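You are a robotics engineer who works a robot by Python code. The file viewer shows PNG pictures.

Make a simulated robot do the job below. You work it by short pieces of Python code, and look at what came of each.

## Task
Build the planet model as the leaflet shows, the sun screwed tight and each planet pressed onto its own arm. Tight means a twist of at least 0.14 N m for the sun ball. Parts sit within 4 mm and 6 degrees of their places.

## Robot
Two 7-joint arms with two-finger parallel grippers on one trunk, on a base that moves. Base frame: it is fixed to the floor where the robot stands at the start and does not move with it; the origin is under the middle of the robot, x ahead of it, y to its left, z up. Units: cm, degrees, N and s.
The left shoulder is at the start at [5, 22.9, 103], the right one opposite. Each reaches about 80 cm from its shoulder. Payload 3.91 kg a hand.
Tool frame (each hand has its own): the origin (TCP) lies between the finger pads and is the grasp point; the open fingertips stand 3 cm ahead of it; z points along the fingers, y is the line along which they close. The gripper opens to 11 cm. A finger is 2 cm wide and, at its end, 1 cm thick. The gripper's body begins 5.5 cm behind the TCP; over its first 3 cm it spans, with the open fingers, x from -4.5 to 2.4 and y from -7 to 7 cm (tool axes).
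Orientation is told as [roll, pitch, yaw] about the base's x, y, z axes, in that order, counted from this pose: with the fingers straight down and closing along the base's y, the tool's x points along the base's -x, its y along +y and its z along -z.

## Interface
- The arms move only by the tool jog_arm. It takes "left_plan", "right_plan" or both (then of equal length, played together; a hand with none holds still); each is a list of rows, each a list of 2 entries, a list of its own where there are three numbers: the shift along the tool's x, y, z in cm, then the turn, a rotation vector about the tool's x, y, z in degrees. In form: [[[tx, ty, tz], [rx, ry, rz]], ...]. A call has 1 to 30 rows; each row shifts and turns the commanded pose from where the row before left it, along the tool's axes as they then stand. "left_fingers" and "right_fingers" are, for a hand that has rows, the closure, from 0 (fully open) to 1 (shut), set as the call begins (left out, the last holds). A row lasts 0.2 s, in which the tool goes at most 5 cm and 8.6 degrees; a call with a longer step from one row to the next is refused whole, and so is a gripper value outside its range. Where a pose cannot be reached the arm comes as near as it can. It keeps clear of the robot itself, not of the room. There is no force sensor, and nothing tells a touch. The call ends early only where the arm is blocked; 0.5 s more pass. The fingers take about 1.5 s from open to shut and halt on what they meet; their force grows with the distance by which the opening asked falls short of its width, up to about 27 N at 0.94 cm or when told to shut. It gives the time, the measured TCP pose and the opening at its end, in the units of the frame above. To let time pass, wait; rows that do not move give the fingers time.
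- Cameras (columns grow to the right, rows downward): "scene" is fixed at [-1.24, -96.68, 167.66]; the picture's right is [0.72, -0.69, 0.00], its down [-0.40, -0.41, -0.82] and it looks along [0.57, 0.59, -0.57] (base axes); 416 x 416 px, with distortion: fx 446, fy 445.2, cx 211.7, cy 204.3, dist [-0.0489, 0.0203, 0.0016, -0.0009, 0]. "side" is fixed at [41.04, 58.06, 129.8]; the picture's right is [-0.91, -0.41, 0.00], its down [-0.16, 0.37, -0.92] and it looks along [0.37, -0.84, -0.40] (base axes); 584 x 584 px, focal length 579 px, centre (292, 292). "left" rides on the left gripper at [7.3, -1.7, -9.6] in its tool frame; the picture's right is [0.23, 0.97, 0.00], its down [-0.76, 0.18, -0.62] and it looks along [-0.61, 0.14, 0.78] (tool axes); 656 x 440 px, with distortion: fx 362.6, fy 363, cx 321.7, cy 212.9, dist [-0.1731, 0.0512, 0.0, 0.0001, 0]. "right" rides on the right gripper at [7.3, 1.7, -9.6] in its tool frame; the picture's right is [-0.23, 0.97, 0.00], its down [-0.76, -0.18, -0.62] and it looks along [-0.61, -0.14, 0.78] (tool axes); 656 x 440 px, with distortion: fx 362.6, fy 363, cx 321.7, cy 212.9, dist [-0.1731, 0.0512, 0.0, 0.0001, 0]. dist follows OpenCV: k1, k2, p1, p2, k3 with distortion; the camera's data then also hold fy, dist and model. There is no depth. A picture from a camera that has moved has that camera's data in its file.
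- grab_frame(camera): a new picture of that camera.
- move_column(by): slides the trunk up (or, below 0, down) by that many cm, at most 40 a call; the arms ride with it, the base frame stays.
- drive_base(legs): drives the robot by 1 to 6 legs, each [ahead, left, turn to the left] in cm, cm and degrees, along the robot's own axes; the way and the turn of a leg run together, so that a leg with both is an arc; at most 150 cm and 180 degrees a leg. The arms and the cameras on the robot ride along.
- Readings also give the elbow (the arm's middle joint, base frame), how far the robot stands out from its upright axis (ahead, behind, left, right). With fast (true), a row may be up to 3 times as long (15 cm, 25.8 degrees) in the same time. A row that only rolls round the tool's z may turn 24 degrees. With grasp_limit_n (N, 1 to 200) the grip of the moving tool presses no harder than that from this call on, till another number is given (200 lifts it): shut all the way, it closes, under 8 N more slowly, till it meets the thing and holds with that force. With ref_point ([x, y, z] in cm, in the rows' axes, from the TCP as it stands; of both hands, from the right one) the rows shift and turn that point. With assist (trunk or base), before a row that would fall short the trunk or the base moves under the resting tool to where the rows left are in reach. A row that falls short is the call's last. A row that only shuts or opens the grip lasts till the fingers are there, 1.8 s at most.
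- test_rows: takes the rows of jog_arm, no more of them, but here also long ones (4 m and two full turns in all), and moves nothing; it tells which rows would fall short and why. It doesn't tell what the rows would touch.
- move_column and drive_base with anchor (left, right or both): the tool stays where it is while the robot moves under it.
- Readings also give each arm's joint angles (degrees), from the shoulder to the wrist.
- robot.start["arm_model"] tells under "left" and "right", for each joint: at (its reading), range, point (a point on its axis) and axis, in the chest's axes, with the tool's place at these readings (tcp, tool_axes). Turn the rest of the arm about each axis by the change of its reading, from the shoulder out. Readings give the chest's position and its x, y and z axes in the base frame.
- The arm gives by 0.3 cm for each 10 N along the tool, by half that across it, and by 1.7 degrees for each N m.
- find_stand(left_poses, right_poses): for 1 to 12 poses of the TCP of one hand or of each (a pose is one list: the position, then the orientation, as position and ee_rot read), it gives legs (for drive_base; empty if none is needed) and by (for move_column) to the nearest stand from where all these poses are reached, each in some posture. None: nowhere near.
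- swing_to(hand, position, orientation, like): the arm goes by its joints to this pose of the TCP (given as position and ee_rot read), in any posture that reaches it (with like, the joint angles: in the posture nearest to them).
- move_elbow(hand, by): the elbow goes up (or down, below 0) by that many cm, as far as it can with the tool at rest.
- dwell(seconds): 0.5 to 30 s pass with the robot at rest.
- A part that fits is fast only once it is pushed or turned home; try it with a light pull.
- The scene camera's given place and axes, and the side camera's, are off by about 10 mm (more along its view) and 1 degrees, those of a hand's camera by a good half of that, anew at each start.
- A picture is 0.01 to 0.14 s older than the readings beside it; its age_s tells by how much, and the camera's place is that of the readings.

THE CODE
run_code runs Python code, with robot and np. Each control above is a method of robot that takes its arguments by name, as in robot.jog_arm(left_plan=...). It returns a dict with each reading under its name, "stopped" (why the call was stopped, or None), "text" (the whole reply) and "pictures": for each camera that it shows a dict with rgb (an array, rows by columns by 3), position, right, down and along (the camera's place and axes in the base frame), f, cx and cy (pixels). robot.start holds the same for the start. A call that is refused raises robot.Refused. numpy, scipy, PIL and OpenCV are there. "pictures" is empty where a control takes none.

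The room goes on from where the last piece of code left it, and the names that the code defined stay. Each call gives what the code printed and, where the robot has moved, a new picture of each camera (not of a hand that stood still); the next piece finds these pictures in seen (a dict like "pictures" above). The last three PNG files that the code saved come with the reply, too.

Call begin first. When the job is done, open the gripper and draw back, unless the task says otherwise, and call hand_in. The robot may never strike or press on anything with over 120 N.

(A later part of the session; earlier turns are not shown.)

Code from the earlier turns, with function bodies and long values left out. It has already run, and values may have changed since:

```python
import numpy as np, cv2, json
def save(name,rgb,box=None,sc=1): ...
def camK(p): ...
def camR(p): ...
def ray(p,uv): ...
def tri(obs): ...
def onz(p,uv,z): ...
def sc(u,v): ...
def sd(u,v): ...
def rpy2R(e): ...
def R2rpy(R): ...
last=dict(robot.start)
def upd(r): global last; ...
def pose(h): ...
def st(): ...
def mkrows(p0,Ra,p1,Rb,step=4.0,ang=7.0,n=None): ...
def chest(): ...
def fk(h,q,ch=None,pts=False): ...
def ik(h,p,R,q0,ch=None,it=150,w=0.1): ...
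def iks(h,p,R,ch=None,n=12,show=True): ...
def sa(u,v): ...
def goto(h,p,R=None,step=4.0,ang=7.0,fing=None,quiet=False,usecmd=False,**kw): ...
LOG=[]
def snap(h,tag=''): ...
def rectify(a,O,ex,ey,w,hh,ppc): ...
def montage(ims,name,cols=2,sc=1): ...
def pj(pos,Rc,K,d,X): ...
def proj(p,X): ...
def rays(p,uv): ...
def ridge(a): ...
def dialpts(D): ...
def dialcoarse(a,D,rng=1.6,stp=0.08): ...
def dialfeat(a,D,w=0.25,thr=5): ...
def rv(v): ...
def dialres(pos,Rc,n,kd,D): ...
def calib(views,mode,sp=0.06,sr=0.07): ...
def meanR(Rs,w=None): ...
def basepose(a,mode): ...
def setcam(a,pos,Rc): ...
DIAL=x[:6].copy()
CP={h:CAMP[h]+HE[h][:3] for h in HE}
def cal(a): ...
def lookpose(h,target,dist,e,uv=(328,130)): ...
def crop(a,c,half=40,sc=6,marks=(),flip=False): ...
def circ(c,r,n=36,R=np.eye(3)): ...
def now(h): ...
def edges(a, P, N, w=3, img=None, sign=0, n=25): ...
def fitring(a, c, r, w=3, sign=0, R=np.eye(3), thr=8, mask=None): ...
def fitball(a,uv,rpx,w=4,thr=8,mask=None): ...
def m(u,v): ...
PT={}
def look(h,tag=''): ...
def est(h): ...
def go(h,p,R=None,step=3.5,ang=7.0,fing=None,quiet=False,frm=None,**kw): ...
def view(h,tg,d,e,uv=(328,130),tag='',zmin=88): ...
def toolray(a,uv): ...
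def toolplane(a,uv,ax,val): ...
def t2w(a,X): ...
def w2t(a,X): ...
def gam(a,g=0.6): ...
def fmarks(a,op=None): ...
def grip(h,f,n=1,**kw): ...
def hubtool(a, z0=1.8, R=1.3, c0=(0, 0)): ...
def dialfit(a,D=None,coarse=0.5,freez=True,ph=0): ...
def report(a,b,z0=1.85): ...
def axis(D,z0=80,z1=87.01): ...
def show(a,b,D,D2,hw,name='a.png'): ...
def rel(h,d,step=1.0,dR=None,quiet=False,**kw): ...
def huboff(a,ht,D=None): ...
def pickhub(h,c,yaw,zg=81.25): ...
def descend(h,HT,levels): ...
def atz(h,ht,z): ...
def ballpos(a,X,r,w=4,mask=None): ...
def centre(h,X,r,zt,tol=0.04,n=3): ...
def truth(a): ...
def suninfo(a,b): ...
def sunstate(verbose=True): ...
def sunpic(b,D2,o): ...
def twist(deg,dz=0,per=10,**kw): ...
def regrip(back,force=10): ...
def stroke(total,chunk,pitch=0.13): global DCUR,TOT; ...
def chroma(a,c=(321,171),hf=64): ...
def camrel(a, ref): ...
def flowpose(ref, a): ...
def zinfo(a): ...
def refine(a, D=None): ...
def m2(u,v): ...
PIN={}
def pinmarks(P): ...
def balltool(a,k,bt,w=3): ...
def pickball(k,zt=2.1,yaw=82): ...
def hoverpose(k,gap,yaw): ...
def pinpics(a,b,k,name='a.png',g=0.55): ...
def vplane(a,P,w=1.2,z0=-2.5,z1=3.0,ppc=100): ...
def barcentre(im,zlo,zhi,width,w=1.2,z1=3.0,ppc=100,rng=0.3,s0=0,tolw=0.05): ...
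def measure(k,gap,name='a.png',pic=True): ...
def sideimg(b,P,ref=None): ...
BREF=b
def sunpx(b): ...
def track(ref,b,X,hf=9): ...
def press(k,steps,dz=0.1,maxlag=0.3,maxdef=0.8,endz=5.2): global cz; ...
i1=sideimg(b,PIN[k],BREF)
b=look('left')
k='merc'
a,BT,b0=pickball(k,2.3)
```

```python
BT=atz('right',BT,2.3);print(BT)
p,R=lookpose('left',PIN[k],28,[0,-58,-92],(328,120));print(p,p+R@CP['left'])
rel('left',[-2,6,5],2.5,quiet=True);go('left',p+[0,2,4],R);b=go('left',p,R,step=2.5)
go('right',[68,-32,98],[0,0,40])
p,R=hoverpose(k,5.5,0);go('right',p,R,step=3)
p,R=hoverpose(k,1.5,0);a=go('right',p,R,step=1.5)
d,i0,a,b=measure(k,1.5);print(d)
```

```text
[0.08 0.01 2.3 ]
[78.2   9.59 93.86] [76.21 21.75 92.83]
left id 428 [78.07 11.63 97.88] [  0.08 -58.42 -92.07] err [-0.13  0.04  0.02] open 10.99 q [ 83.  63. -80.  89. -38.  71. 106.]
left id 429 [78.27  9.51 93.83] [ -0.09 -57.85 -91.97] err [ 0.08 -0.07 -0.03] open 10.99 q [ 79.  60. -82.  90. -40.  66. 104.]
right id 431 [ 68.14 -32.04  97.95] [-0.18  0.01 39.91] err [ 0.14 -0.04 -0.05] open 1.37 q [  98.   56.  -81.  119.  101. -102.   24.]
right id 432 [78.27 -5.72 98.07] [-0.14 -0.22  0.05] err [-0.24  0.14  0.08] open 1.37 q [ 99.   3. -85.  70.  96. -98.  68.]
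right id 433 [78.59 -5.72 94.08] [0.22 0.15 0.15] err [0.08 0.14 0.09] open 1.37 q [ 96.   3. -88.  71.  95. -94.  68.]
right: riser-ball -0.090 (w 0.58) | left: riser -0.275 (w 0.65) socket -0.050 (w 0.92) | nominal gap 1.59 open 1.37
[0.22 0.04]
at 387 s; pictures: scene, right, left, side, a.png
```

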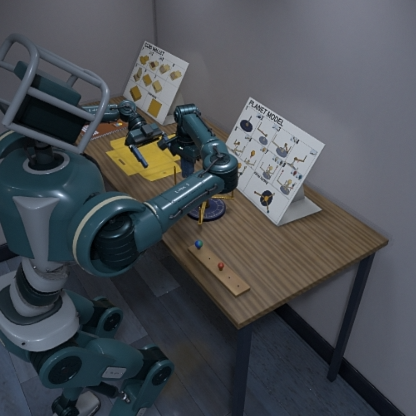

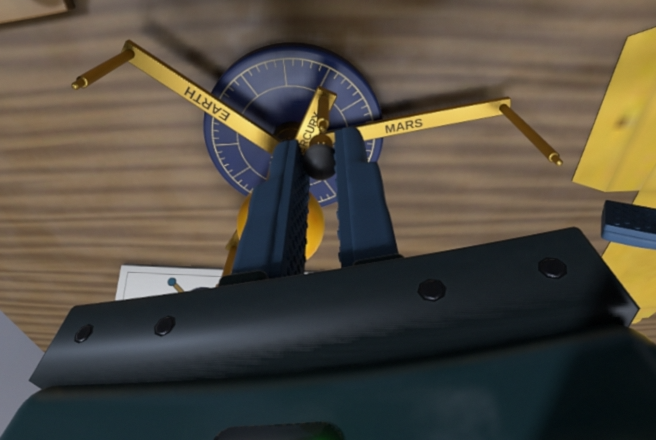

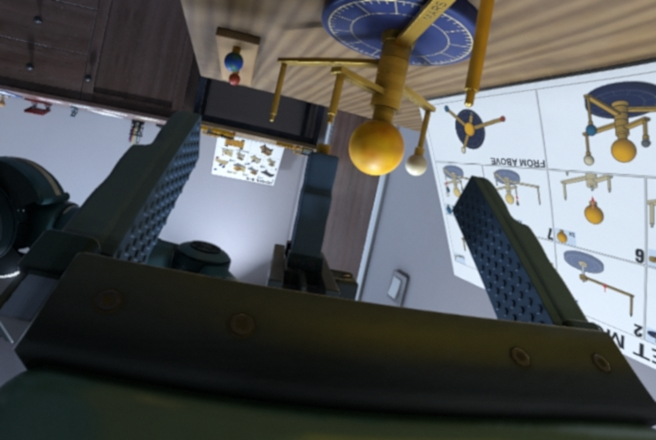

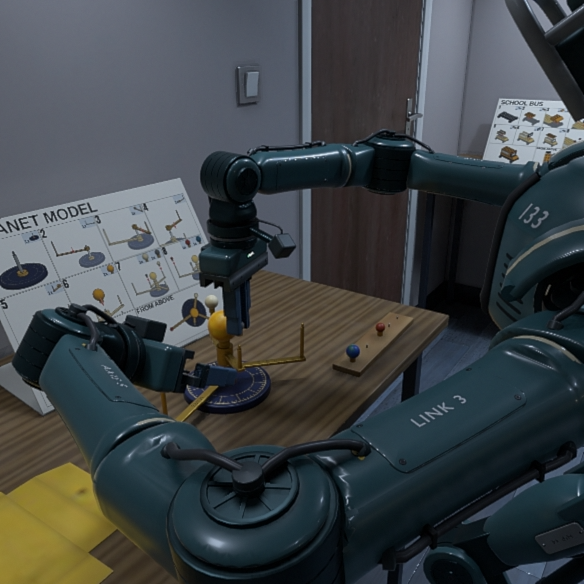

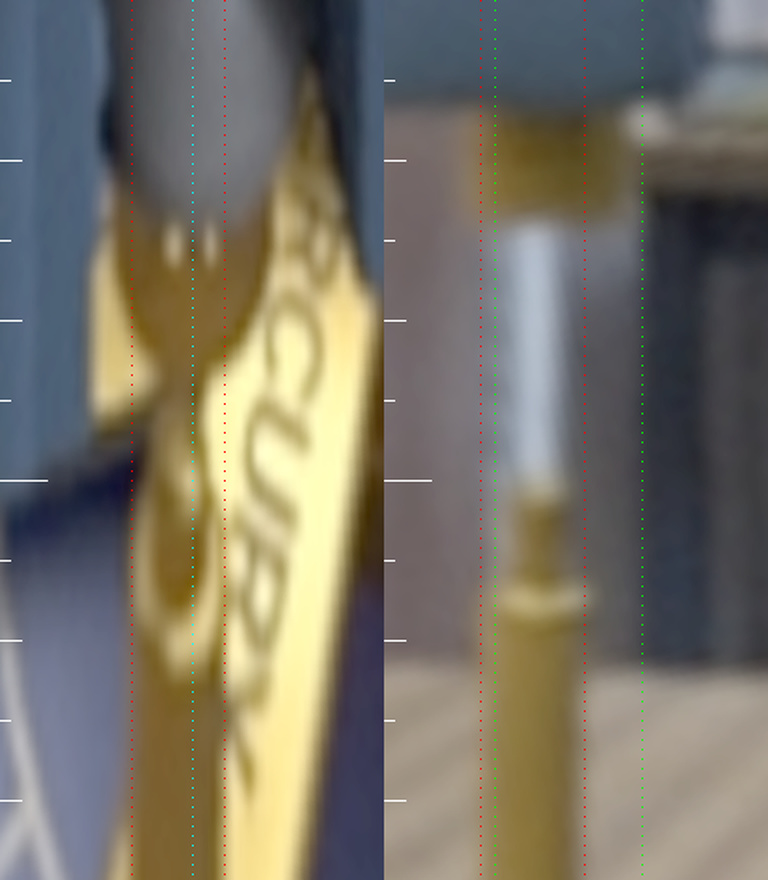

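```python
PIN[k]=PIN[k]+[0.2,0.15,0]
rel('right',[0.03,0.06,-1.3],0.4)
d,i0,a,b=measure(k,0.3);print(d)
```

```text
right id 436 [78.6  -5.75 92.72] [0.24 0.17 0.12] err [-0.02 -0.09 -0.06] open 1.37 q [ 94.   4. -88.  72.  94. -93.  68.]
right: riser-ball -0.075 (w 0.55) | left: riser -0.065 (w 0.63) socket 0.140 (w 0.96) | nominal gap 0.23 open 1.37
[0.2  0.03]
at 388 s; pictures: scene, right, side, a.png
```

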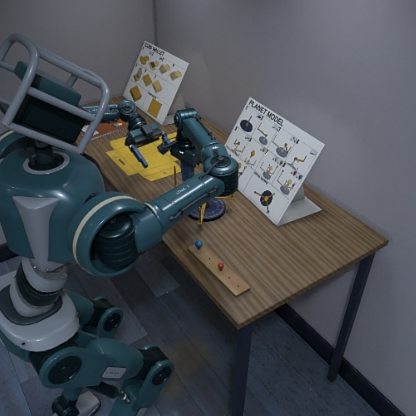

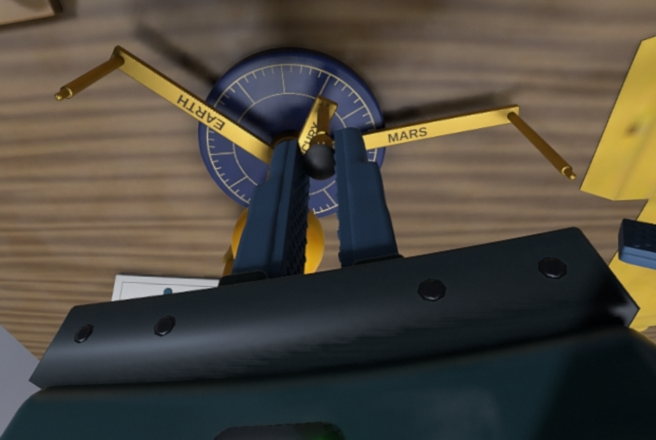

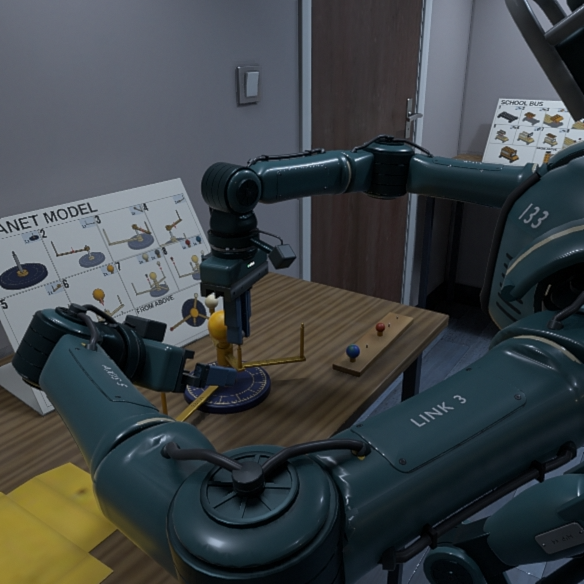

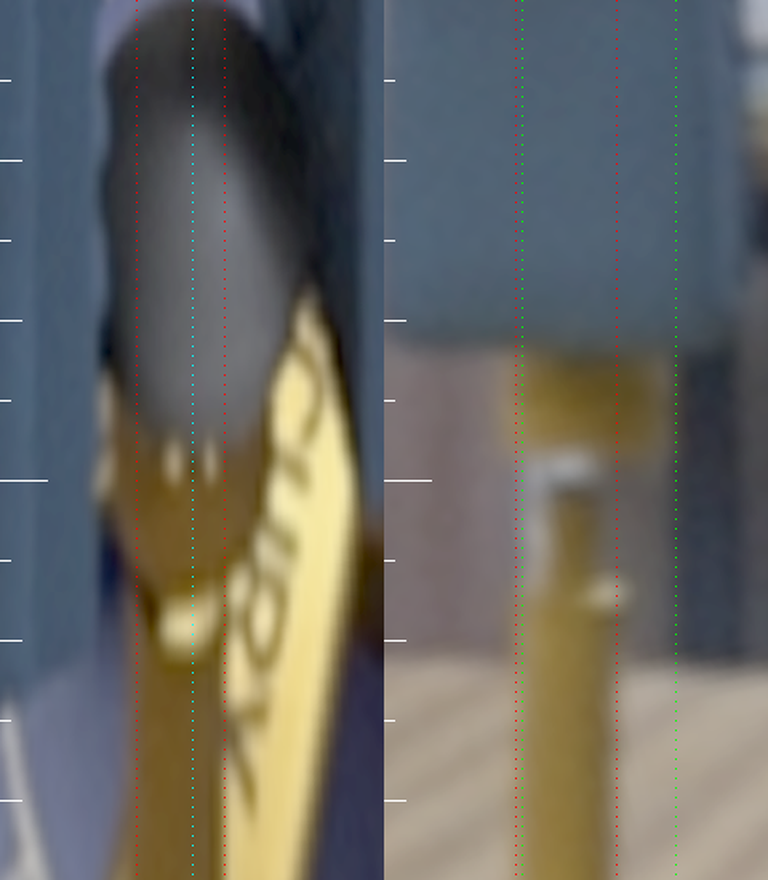

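```python
a=rel('right',[0.06,0.025,-0.05],0.4,quiet=True);BREF=look('left');z0=a['TP'][2];cz=0
def press(k,steps,dz=0.1,maxlag=0.3,maxdef=0.8,name='a.png'):
    global cz
    ims=[];s0=sunpx(BREF)
    for i in range(steps):
        upd(robot.jog_arm(right_plan=[[[0,0,dz/2],[0,0,0]]]*2));cz+=dz;a=look('right');b=look('left');ims.append(sideimg(b,PIN[k],BREF))
        s=sunpx(b)-s0;df=track(BREF,b,PIN[k]-[0,0,ENDZ[k]]);mv=z0-a['TP'][2]
        print('cmd %.2f moved %.2f lag %.2f'%(cz,mv,cz-mv),'end',df,'rel %.2f'%(mv+df[1]),balltool(a,k,BT)[0],'sun px',s,'cam dz %.2f'%(b['TP'][2]-BREF['TP'][2]))
        if np.linalg.norm(s)>2.5: print('SUN SHIFT');break
        if dz>0 and(cz-mv>maxlag or -df[1]>maxdef): break
    montage(ims,name,4,1.6 if len(ims)<5 else 1.2);return a,b
ENDZ=dict(merc=3.9,venus=5.2,earth=6.6,mars=8.1)
a,b=press(k,4,dz=0.25,maxlag=0.18,maxdef=0.12)
```

```text
cmd 0.25 moved 0.19 lag 0.06 end [ 0.01 -0.04] rel 0.15 [-0.06 -0.03  2.53] sun px [ 0.04 -0.03] cam dz 0.00
cmd 0.50 moved 0.45 lag 0.05 end [ 0.   -0.24] rel 0.22 [-0.06 -0.03  2.54] sun px [0.09 0.02] cam dz 0.01
at 390 s; pictures: scene, right, side, a.png
```

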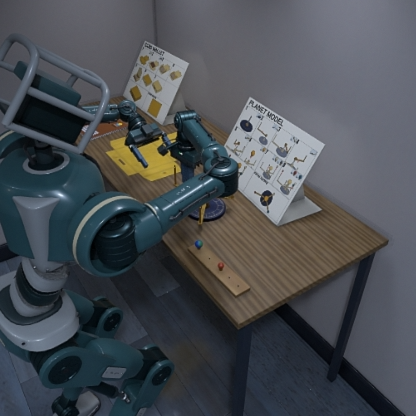

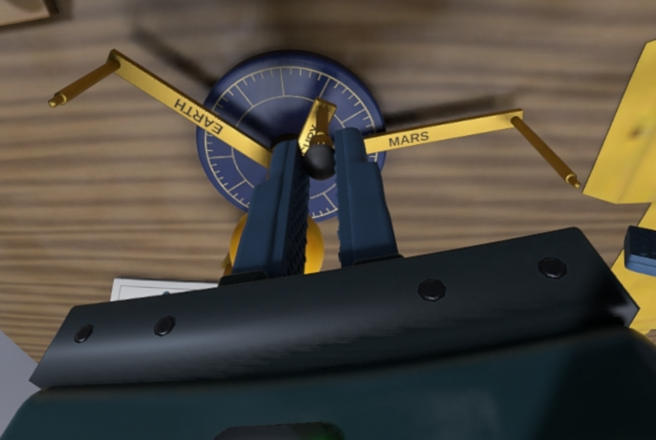

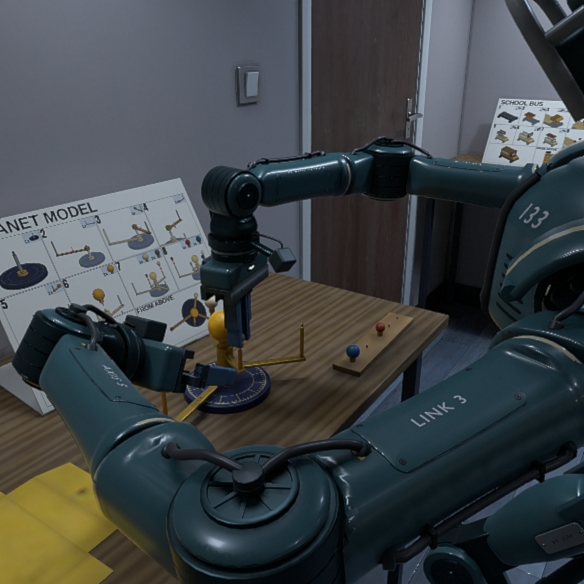

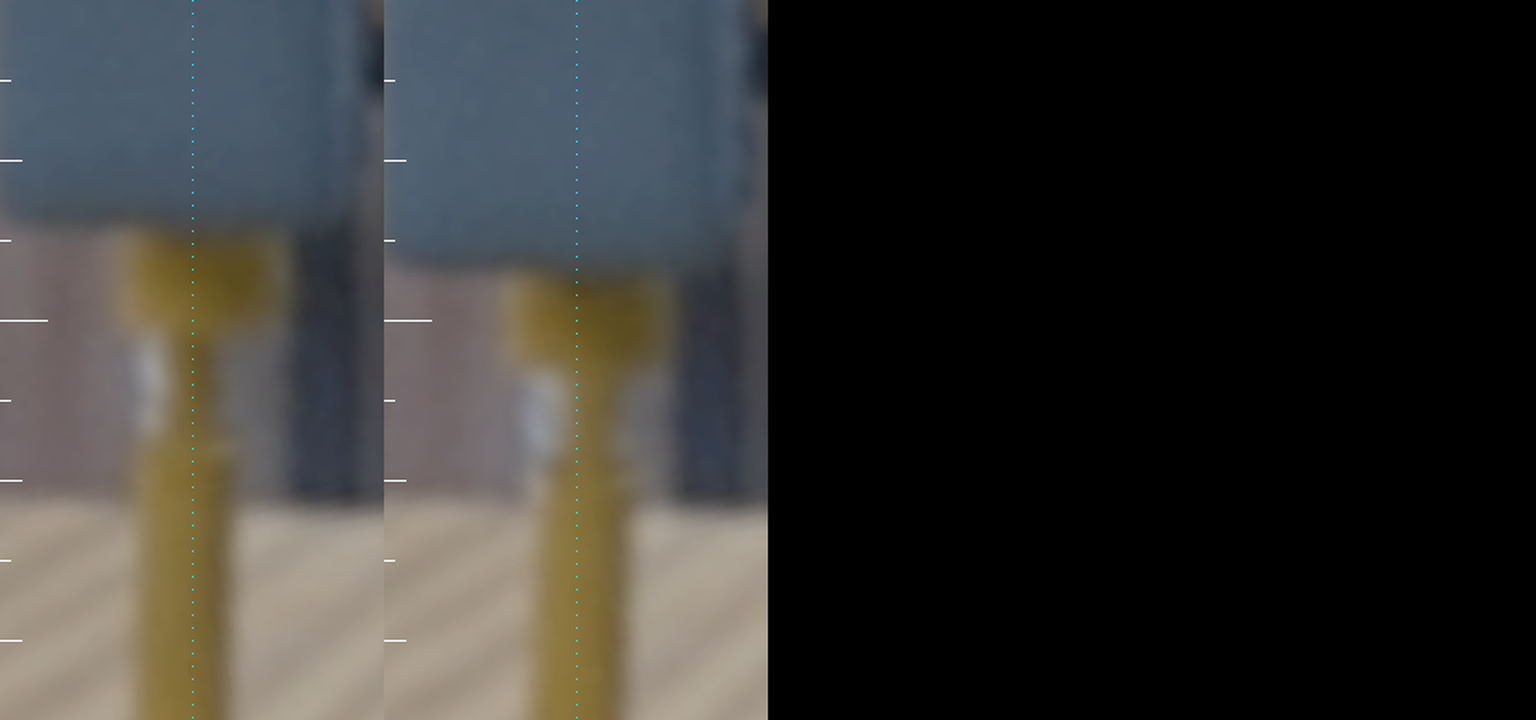

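```python
d,i0,a,b=measure(k,-0.3,pic=False)
A0=LOG[436]
montage(i0,'a.png',2,1.6)
montage([crop(gam(x,0.7),(321,135),(30,45),9,[(np.array([t2w(x,BT)-[0,0,z] for z in np.arange(0,6,.5)]),(0,255,255))]) for x in(A0,a)],'b.png',2)
```

```text
right: riser-ball -0.040 (w 0.58) | left: riser 0.215 (w 0.69) socket 0.160 (w 0.94) | nominal gap -0.29 open 1.37
at 390 s; pictures: a.png, b.png
```

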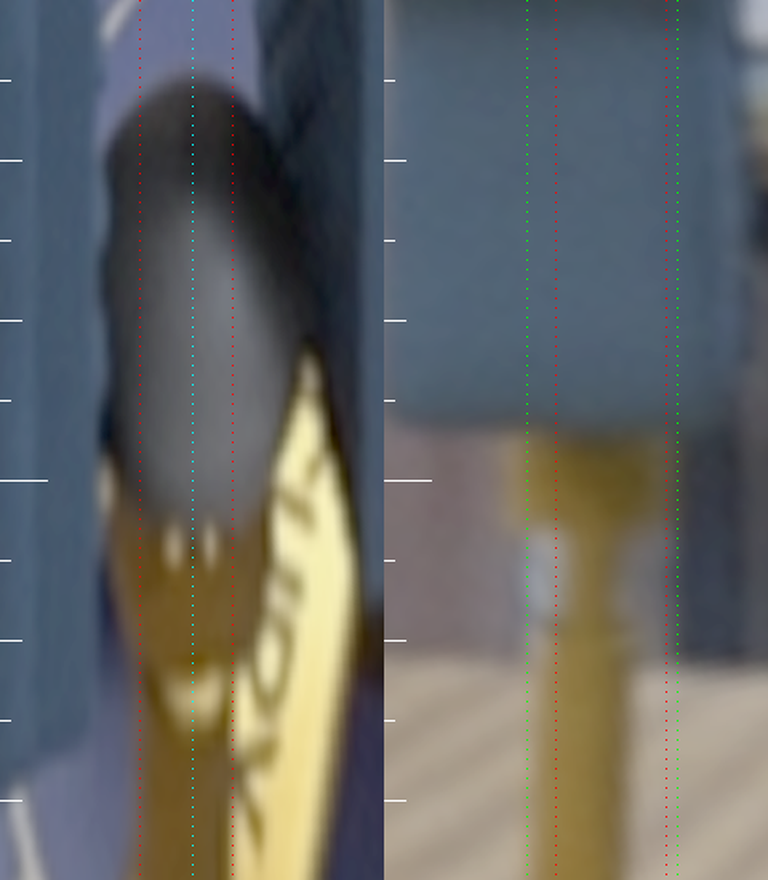

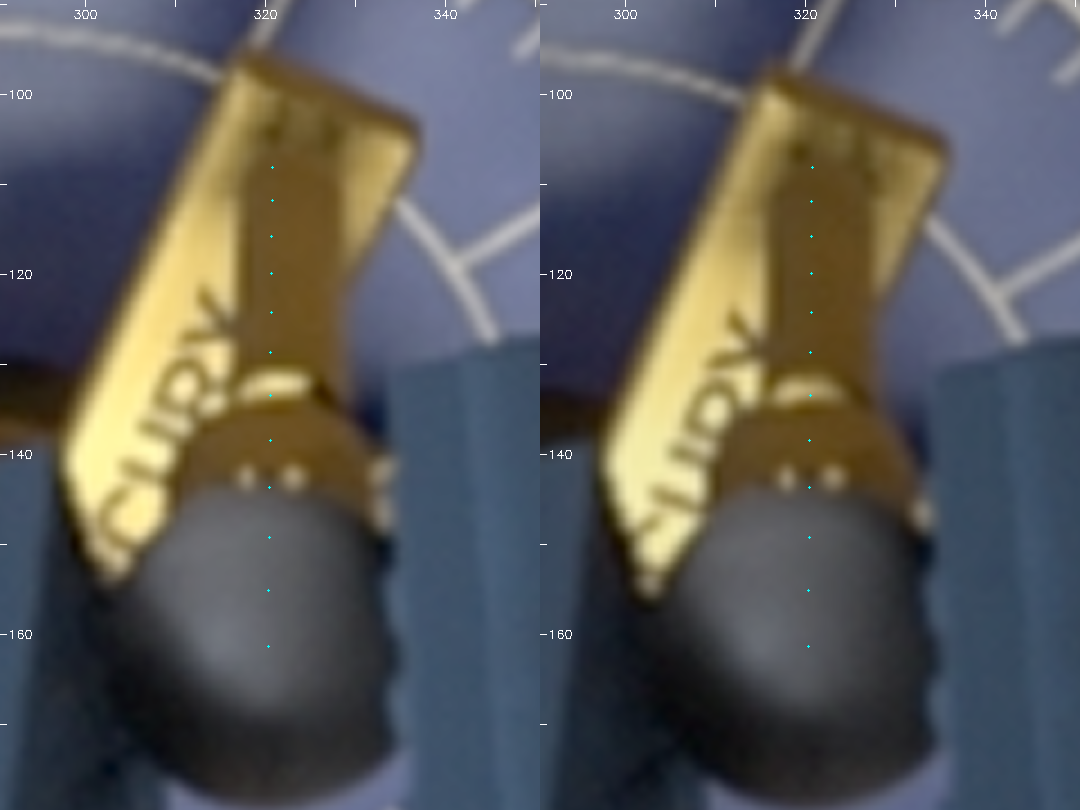

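```python
a,b=press(k,8,dz=0.15,maxlag=0.3,maxdef=0.6)
```

```text
cmd 0.65 moved 0.75 lag -0.10 end [-0.   -0.03] rel 0.72 [-0.06 -0.04  2.54] sun px [0.15 0.07] cam dz 0.01
cmd 0.80 moved 0.82 lag -0.02 end [-0.01 -0.04] rel 0.78 [-0.04 -0.03  2.5 ] sun px [0.1 0.1] cam dz 0.00
cmd 0.95 moved 0.97 lag -0.02 end [-0.   -0.11] rel 0.86 [-0.04 -0.03  2.51] sun px [0.06 0.03] cam dz 0.00
cmd 1.10 moved 1.01 lag 0.09 end [ 0.03 -0.24] rel 0.77 [-0.04 -0.02  2.51] sun px [0.3  0.08] cam dz 0.05
cmd 1.25 moved 1.09 lag 0.16 end [ 0.1  -0.35] rel 0.74 [-0.03 -0.02  2.49] sun px [ 0.43 -0.11] cam dz 0.06
cmd 1.40 moved 1.21 lag 0.19 end [ 0.14 -0.48] rel 0.73 [-0.08 -0.04  2.58] sun px [ 0.57 -0.16] cam dz 0.07
cmd 1.55 moved 1.20 lag 0.35 end [ 0.14 -0.51] rel 0.70 [-0.08 -0.04  2.57] sun px [ 0.63 -0.3 ] cam dz 0.07
at 394 s; pictures: scene, right, side, a.png
```

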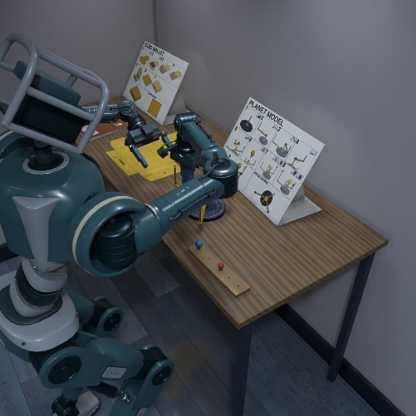

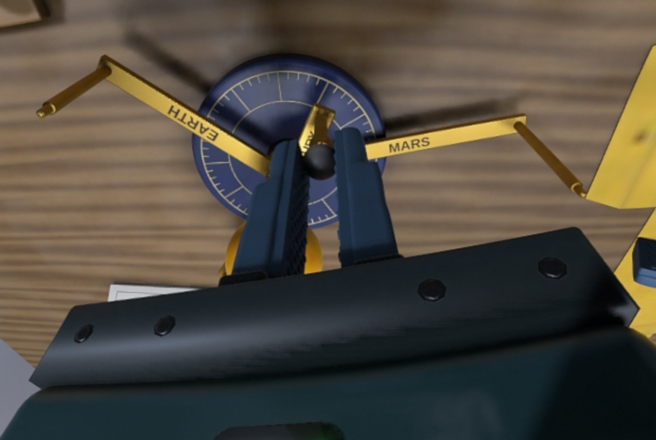

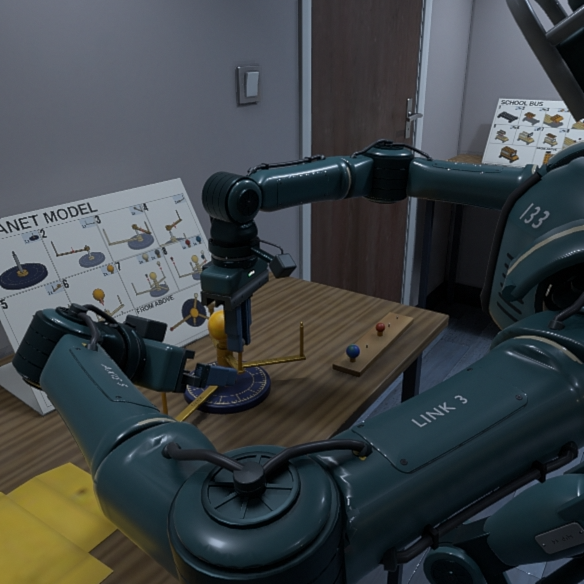

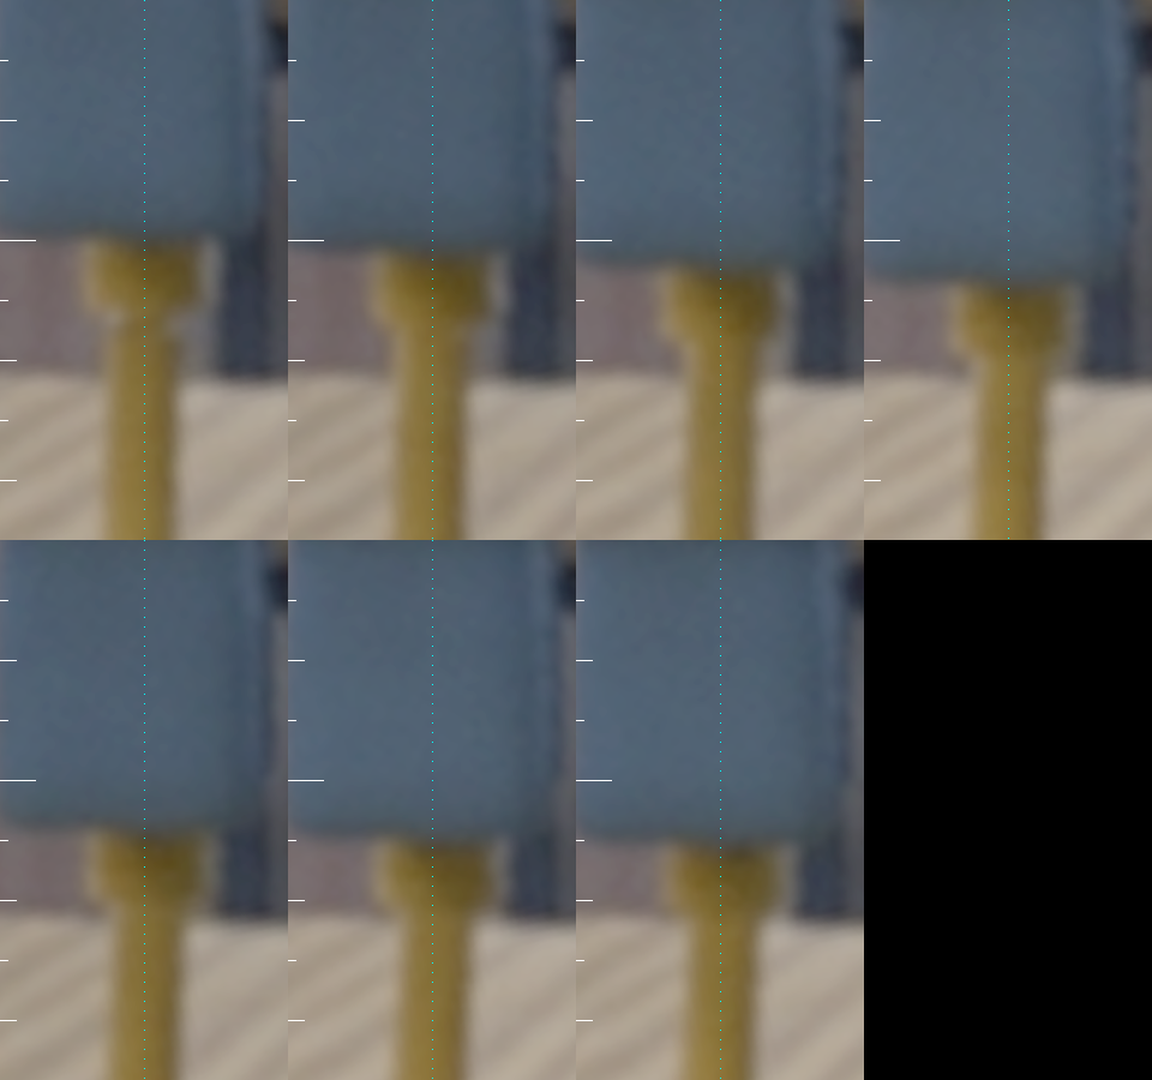

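```python
a,b=press(k,2,dz=-0.3);a,b=press(k,3,dz=-0.11)
i1=sideimg(b,PIN[k],BREF)
a,b=press(k,1,dz=0.3,maxlag=1)
grip('right',0.72);a=rel('right',[0,0,6],1.5);b=look('left')
print(track(BREF,b,PIN[k]-[0,0,ENDZ[k]]),b['TP']-BREF['TP'])
montage([i1,sideimg(b,PIN[k],BREF)],'a.png',2,1.6)
save('b.png',crop(gam(b,0.7),PIN[k]+[3,0,-2],(130,80),5,flip=True))
```

```text
cmd 1.25 moved 1.15 lag 0.10 end [ 0.12 -0.49] rel 0.66 [-0.07 -0.03  2.55] sun px [ 0.58 -0.12] cam dz 0.06
cmd 0.95 moved 0.98 lag -0.03 end [-0.02 -0.15] rel 0.83 [-0.05 -0.03  2.52] sun px [ 0.24 -0.06] cam dz 0.04
cmd 0.84 moved 0.96 lag -0.12 end [-0.04 -0.09] rel 0.86 [-0.06 -0.03  2.54] sun px [ 0.21 -0.06] cam dz 0.05
cmd 0.73 moved 0.89 lag -0.16 end [-0.07  0.02] rel 0.90 [-0.07 -0.04  2.56] sun px [0.12 0.07] cam dz 0.04
cmd 0.62 moved 0.80 lag -0.18 end [-0.12  0.07] rel 0.87 [-0.04 -0.03  2.51] sun px [0.01 0.13] cam dz 0.03
cmd 0.92 moved 0.90 lag 0.02 end [-0.11 -0.04] rel 0.86 [-0.09 -0.05  2.59] sun px [0.2  0.07] cam dz 0.04
right grip 0.72 open 3.04 id 473 [78.58 -5.74 91.67]
right id 474 [78.68 -5.7  97.72] [0.21 0.11 0.15] err [0.09 0.03 0.05] open 3.04 q [ 99.   3. -86.  69.  98. -97.  67.]
[-0.09 -0.08] [-0.   -0.06  0.1 ]
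at 400 s; pictures: scene, right, side, a.png, b.png
```

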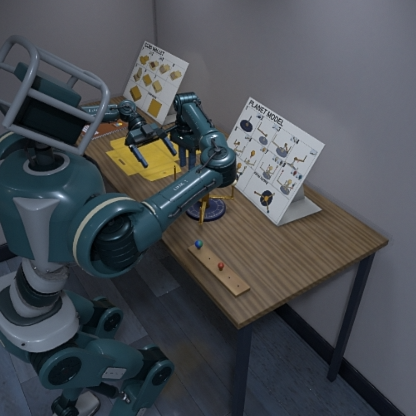

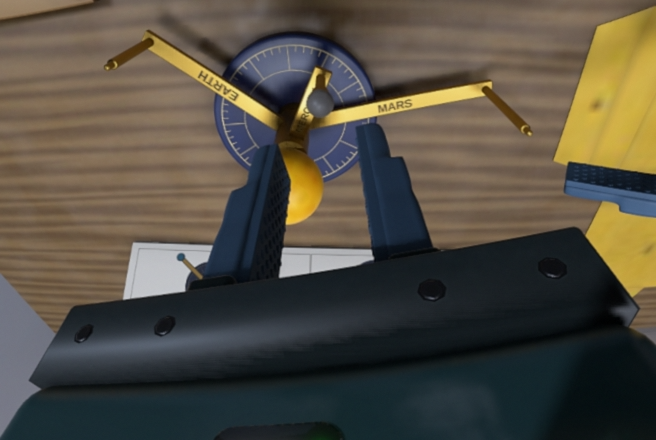

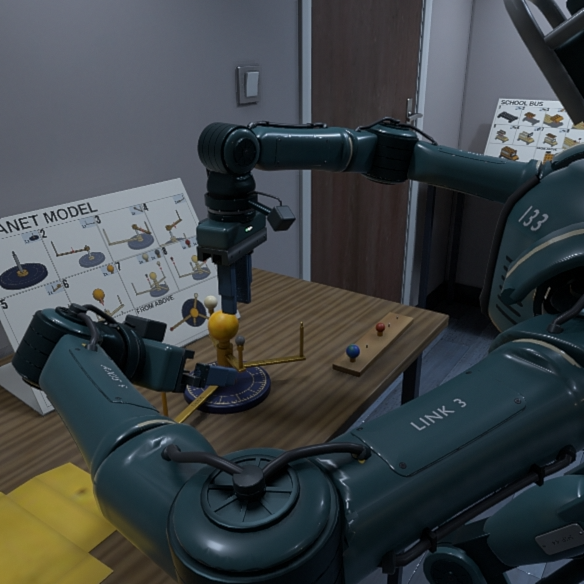

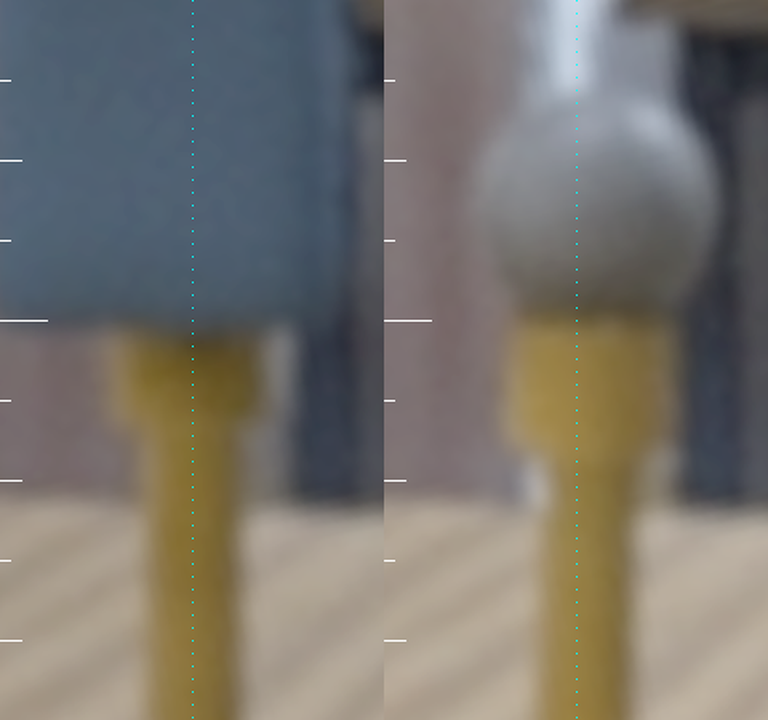

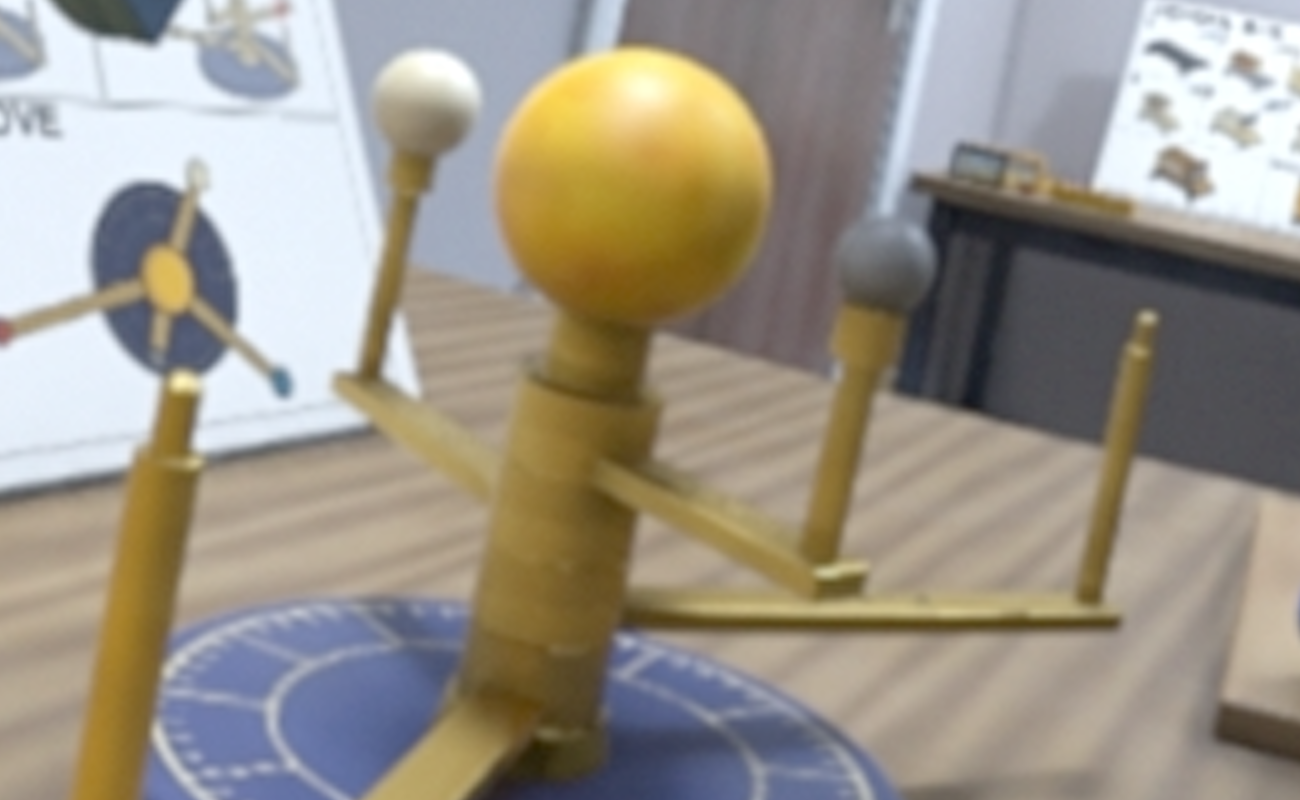

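```python
k='mars'
go('left',[78,26,100],[0,-58,-92])
go('right',[70,-28,98],[0,0,50])
a=go('right',[*PT[k][:2],92],[0,0,82],fing=0.68)
a=go('right',[*PT[k][:2],87],[0,0,82])
a,BT,b0=pickball(k,2.25)
for ch in([30,-10,108],[32,-3,108],[34,-2,108]):
    ch_=(np.array(ch,float),np.eye(3));p,R=hoverpose(k,1.5,0);print(ch,ik('right',p,R,[96,3,-88,71,95,-94,68],ch_))
    p,R=lookpose('left',PIN[k],28,[0,-58,-90],(328,120));print(ik('left',p,R,last['left_joint angles'],ch_))
```

```text
left id 476 [ 77.89  25.94 100.06] [  0.01 -57.78 -92.1 ] err [-0.11 -0.06  0.06] open 10.99 q [ 85.  68. -77.  69. -37.  94.  95.]
right id 478 [ 69.89 -28.15  98.  ] [-0.08 -0.1  49.93] err [-0.11 -0.15  0.  ] open 3.04 q [  97.   48.  -80.  114.  100. -101.   18.]
right id 479 [ 65.46 -34.23  92.  ] [ 0.35  0.17 82.25] err [-0.02  0.05  0.  ] open 3.57 q [ 89.  64. -82. 127.  94. -96. -19.]
right id 480 [ 65.5  -34.17  86.92] [ 0.12 -0.27 81.59] err [ 0.02  0.12 -0.08] open 3.57 q [ 82.  64. -86. 127.  86. -90. -19.]
found [ 65.44 -34.35  80.83] 0.06713720157119057
right id 482 [ 65.41 -34.35  83.11] [-0.24  0.02 82.2 ] err [-0.03  0.    0.03] open 3.57 q [ 78.  64. -88. 126.  80. -85. -20.]
ball in tool [-0.07 -0.01  2.34] 0.11
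right grip 1.0 open 1.72 id 483 [ 65.4  -34.37  83.12]
(array([0.02, 0.04, 2.21]), np.float64(0.23464818953940417))
right grip 1.0 open 1.64 id 484 [ 65.41 -34.37  83.12]
[-0.08  0.01  2.36] 0.22040416575152605
right id 485 [ 65.6  -34.3   84.74] [-0.26 -0.04 82.15] err [0.19 0.08 0.02] open 1.64 q [ 79.  64. -87. 127.  82. -87. -20.]
(array([-0.1 , -0.  ,  2.39]), np.float64(0.15854993732585734))
right id 486 [ 65.47 -34.2   90.76] [-0.28  0.01 82.18] err [-0.13  0.1   0.02] open 1.64 q [ 86.  64. -83. 127.  91. -94. -19.]
[-0.08  0.    2.35] 0.15761660179421735
[30, -10, 108] (array([ 98.95, -22.  , -76.76,   3.  ,  80.54, -93.27,  27.93]), np.float64(17.42110491131873), np.float64(6.171270127985193))
(array([ 79.26,  58.71, -80.94,  63.32, -36.8 ,  84.99,  90.04]), np.float64(2.0097183471152325e-14), np.float64(1.2800758171189062e-14))
[32, -3, 108] (array([ 96.39,  -9.72, -91.11,  51.31,  96.28, -92.24,  61.09]), np.float64(2.994887058365124e-14), np.float64(2.266303705739581e-14))
(array([ 76.44,  60.6 , -78.43,  80.08, -39.55,  73.29,  99.03]), np.float64(2.4613922385709623e-14), np.float64(1.423476106880214e-14))
[34, -2, 108] (array([ 97.64,  -5.18, -92.54,  61.31,  98.22, -90.84,  66.39]), np.float64(2.011680005314909e-14), np.float64(1.4351606232315688e-14))
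(array([ 75.09,  63.62, -77.65,  86.84, -40.17,  70.2 , 101.19]), np.float64(1.5888218580782548e-14), np.float64(3.7657807026308604e-14))
at 412 s; pictures: scene, right, left, side, a.png
```

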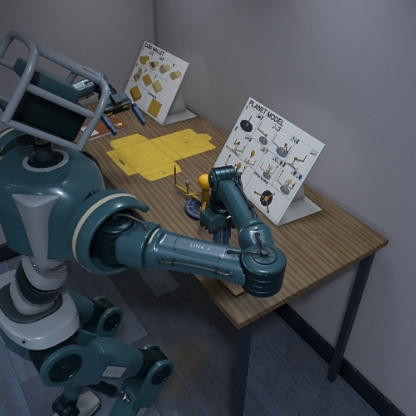

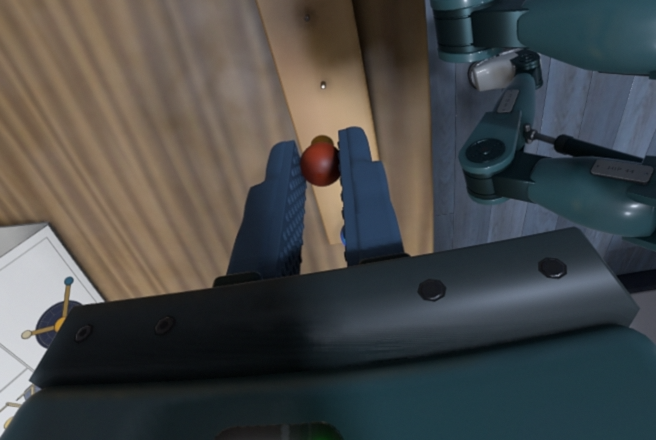

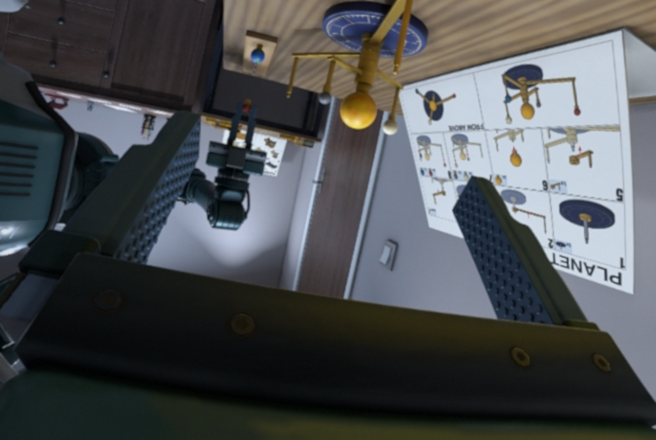

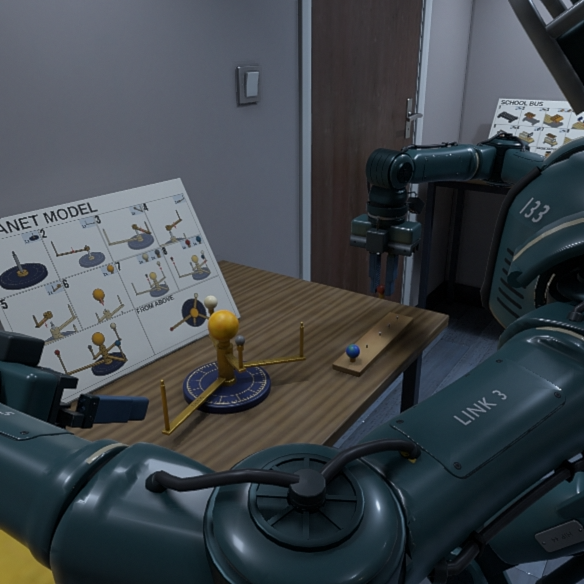

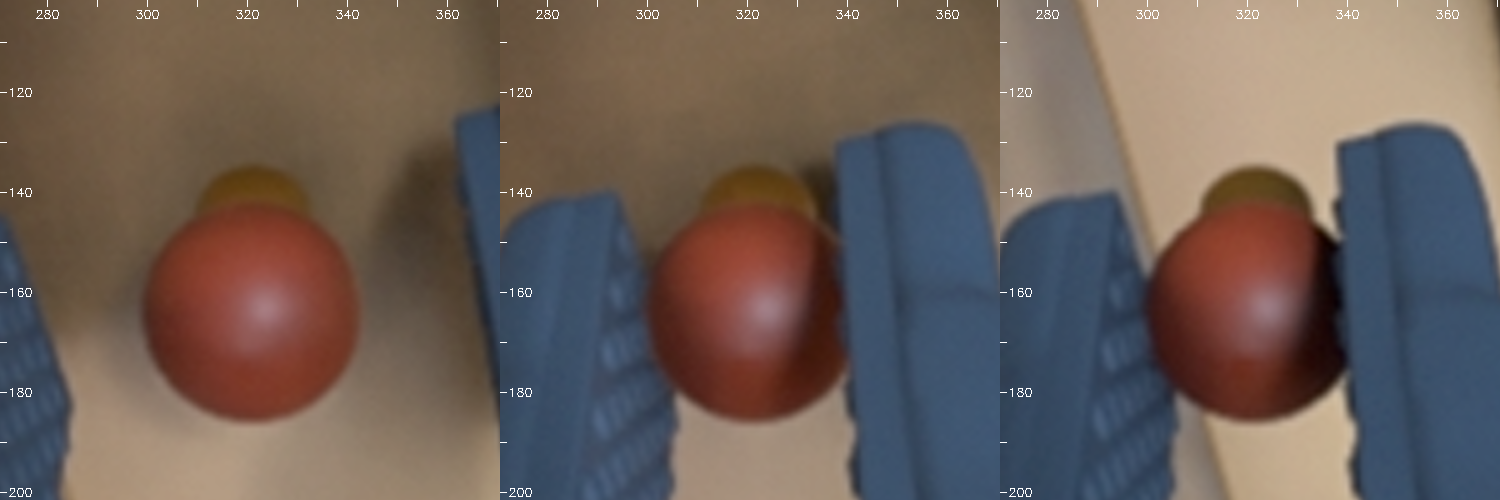

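```python
BT=atz('right',BT,2.3)
go('right',[68,-28,99],[0,0,30])
r=upd(robot.drive_base(legs=[[4,8,0]]));st()
p,R=lookpose('left',PIN[k],28,[0,-58,-74],(328,120));print(p,p+R@CP['left'],ik('left',p,R,last['left_joint angles']))
b=go('left',p,R,step=2.5)
go('right',[74,-2,99],[0,0,25],step=3)
p,R=hoverpose(k,5,25);go('right',p,R,step=3)
p,R=hoverpose(k,1.5,25);a=go('right',p,R,step=1.5)
d,i0,a,b=measure(k,1.5);print(d)
```

```text
right id 487 [ 68.01 -28.13  98.95] [-0.07  0.28 30.24] err [ 0.01 -0.13 -0.05] open 1.64 q [  98.   49.  -80.  117.  103. -102.   40.]
left [82.17, 33.73, 99.86] [0.0, -57.8, -92.2] open 10.99 q [84.7, 67.5, -77.4, 69.1, -36.7, 94.1, 95.0] elb [52.88, 48.34, 106.94]
right [72.14, -20.39, 99.1] [-0.1, 0.1, 30.0] open 1.64 q [98.5, 48.6, -79.9, 117.3, 102.9, -102.1, 40.2] elb [60.48, -47.24, 111.29]
t 416.0 base [33.83, -2.41, -0.2] chest [33.95, -2.24, 107.62] [-29.7, 20.6] [55.2, 29.5, 57.2, 51.1]
[78.34 21.19 93.38] [72.69 32.15 92.35] (array([ 70.62,  78.01, -75.79, 109.29, -45.98,  49.38, 116.73]), np.float64(3.2561158711216654e-14), np.float64(4.9880025200541e-14))
left id 489 [78.34 21.23 93.45] [  0.43 -57.79 -74.24] err [-0.01  0.04  0.06] open 10.99 q [ 75.  78. -81. 110. -45.  48. 116.]
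right id 491 [74.15 -2.11 98.85] [-0.01  0.01 24.94] err [ 0.15 -0.11 -0.15] open 1.64 q [ 99.  15. -82.  97. 100. -99.  59.]
right id 492 [83.01  6.65 97.27] [-0.05  0.08 24.97] err [-0.29  0.1   0.11] open 1.64 q [ 98.  -7. -85.  59.  94. -98.  41.]
right id 493 [83.29  6.51 93.67] [-0.11  0.06 24.9 ] err [-0.01 -0.04  0.01] open 1.64 q [ 95.  -6. -88.  60.  94. -94.  41.]
right: riser-ball 0.125 (w 0.61) | left: riser -0.010 (w 0.66) socket 0.040 (w 0.96) | nominal gap 1.51 open 1.64
[ 0.1  -0.11]
at 423 s; pictures: scene, right, left, side, a.png
```

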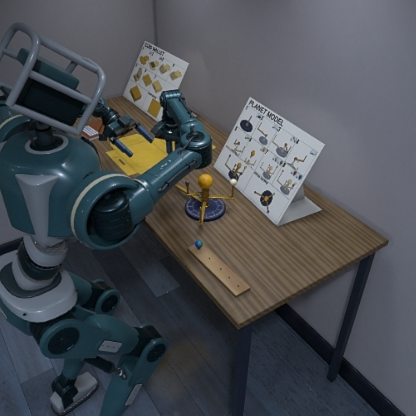

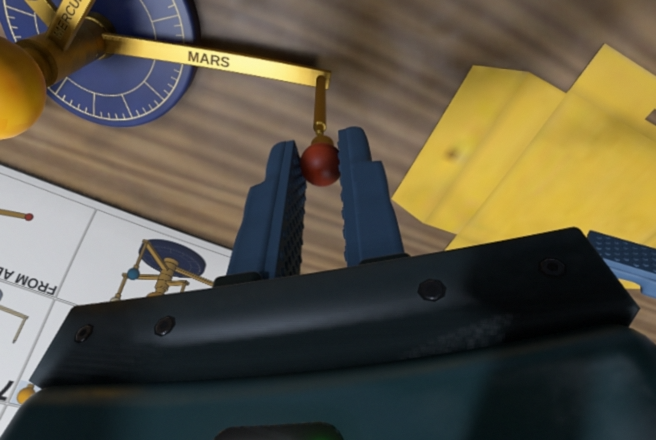

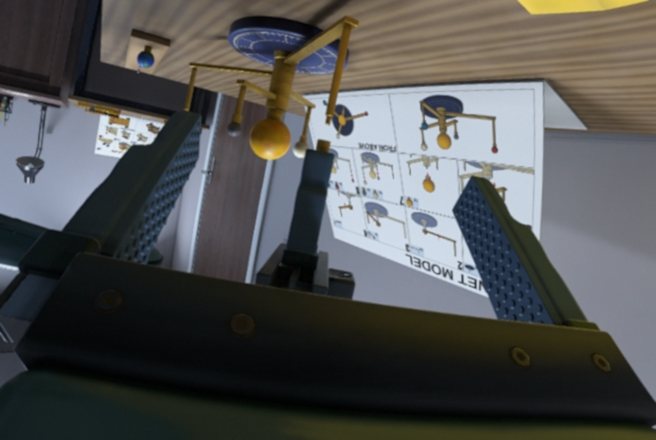

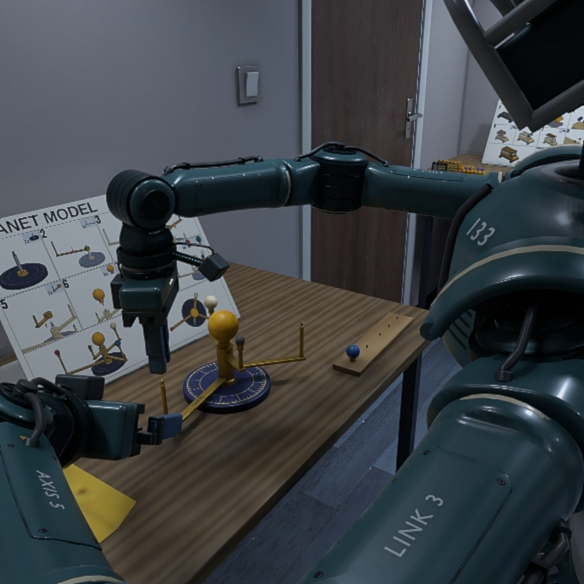

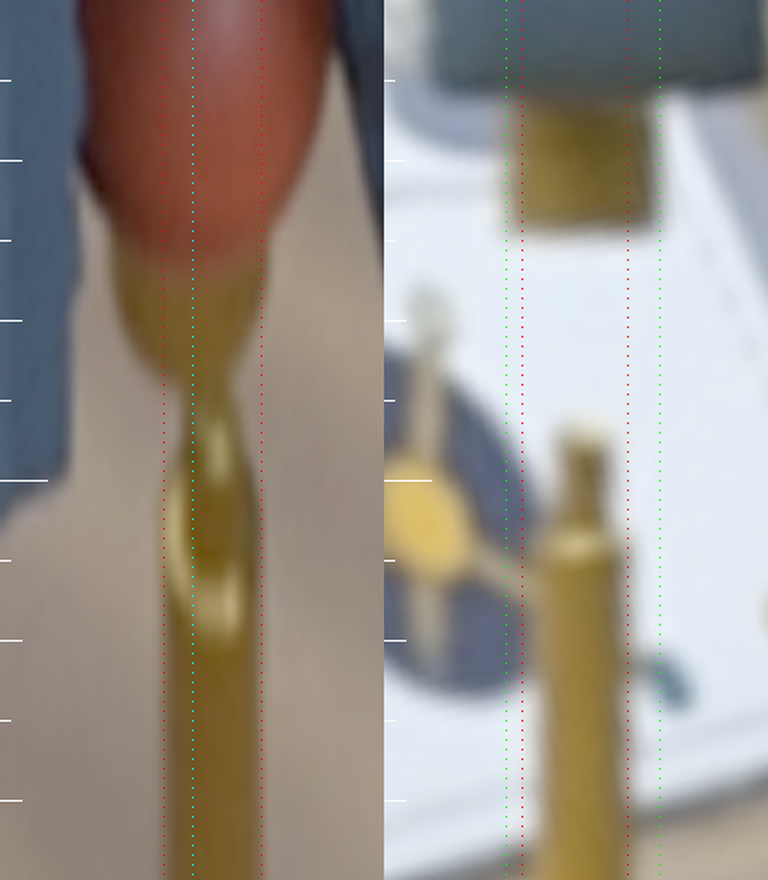

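```python
PIN[k]=PIN[k]+[0.0,-0.1,0.33]
rel('right',[0.05,-0.115,-0.95],0.4)
d,i0,a,b=measure(k,0.27);print(d)
```

```text
right id 496 [83.39  6.38 92.74] [-0.07  0.07 24.91] err [ 0.05 -0.02  0.02] open 1.64 q [ 94.  -6. -89.  60.  93. -93.  41.]
right: riser-ball -0.015 (w 0.63) | left: riser -0.045 (w 0.67) socket -0.100 (w 0.96) | nominal gap 0.25 open 1.64
[-0.06  0.  ]
at 424 s; pictures: scene, right, side, a.png
```

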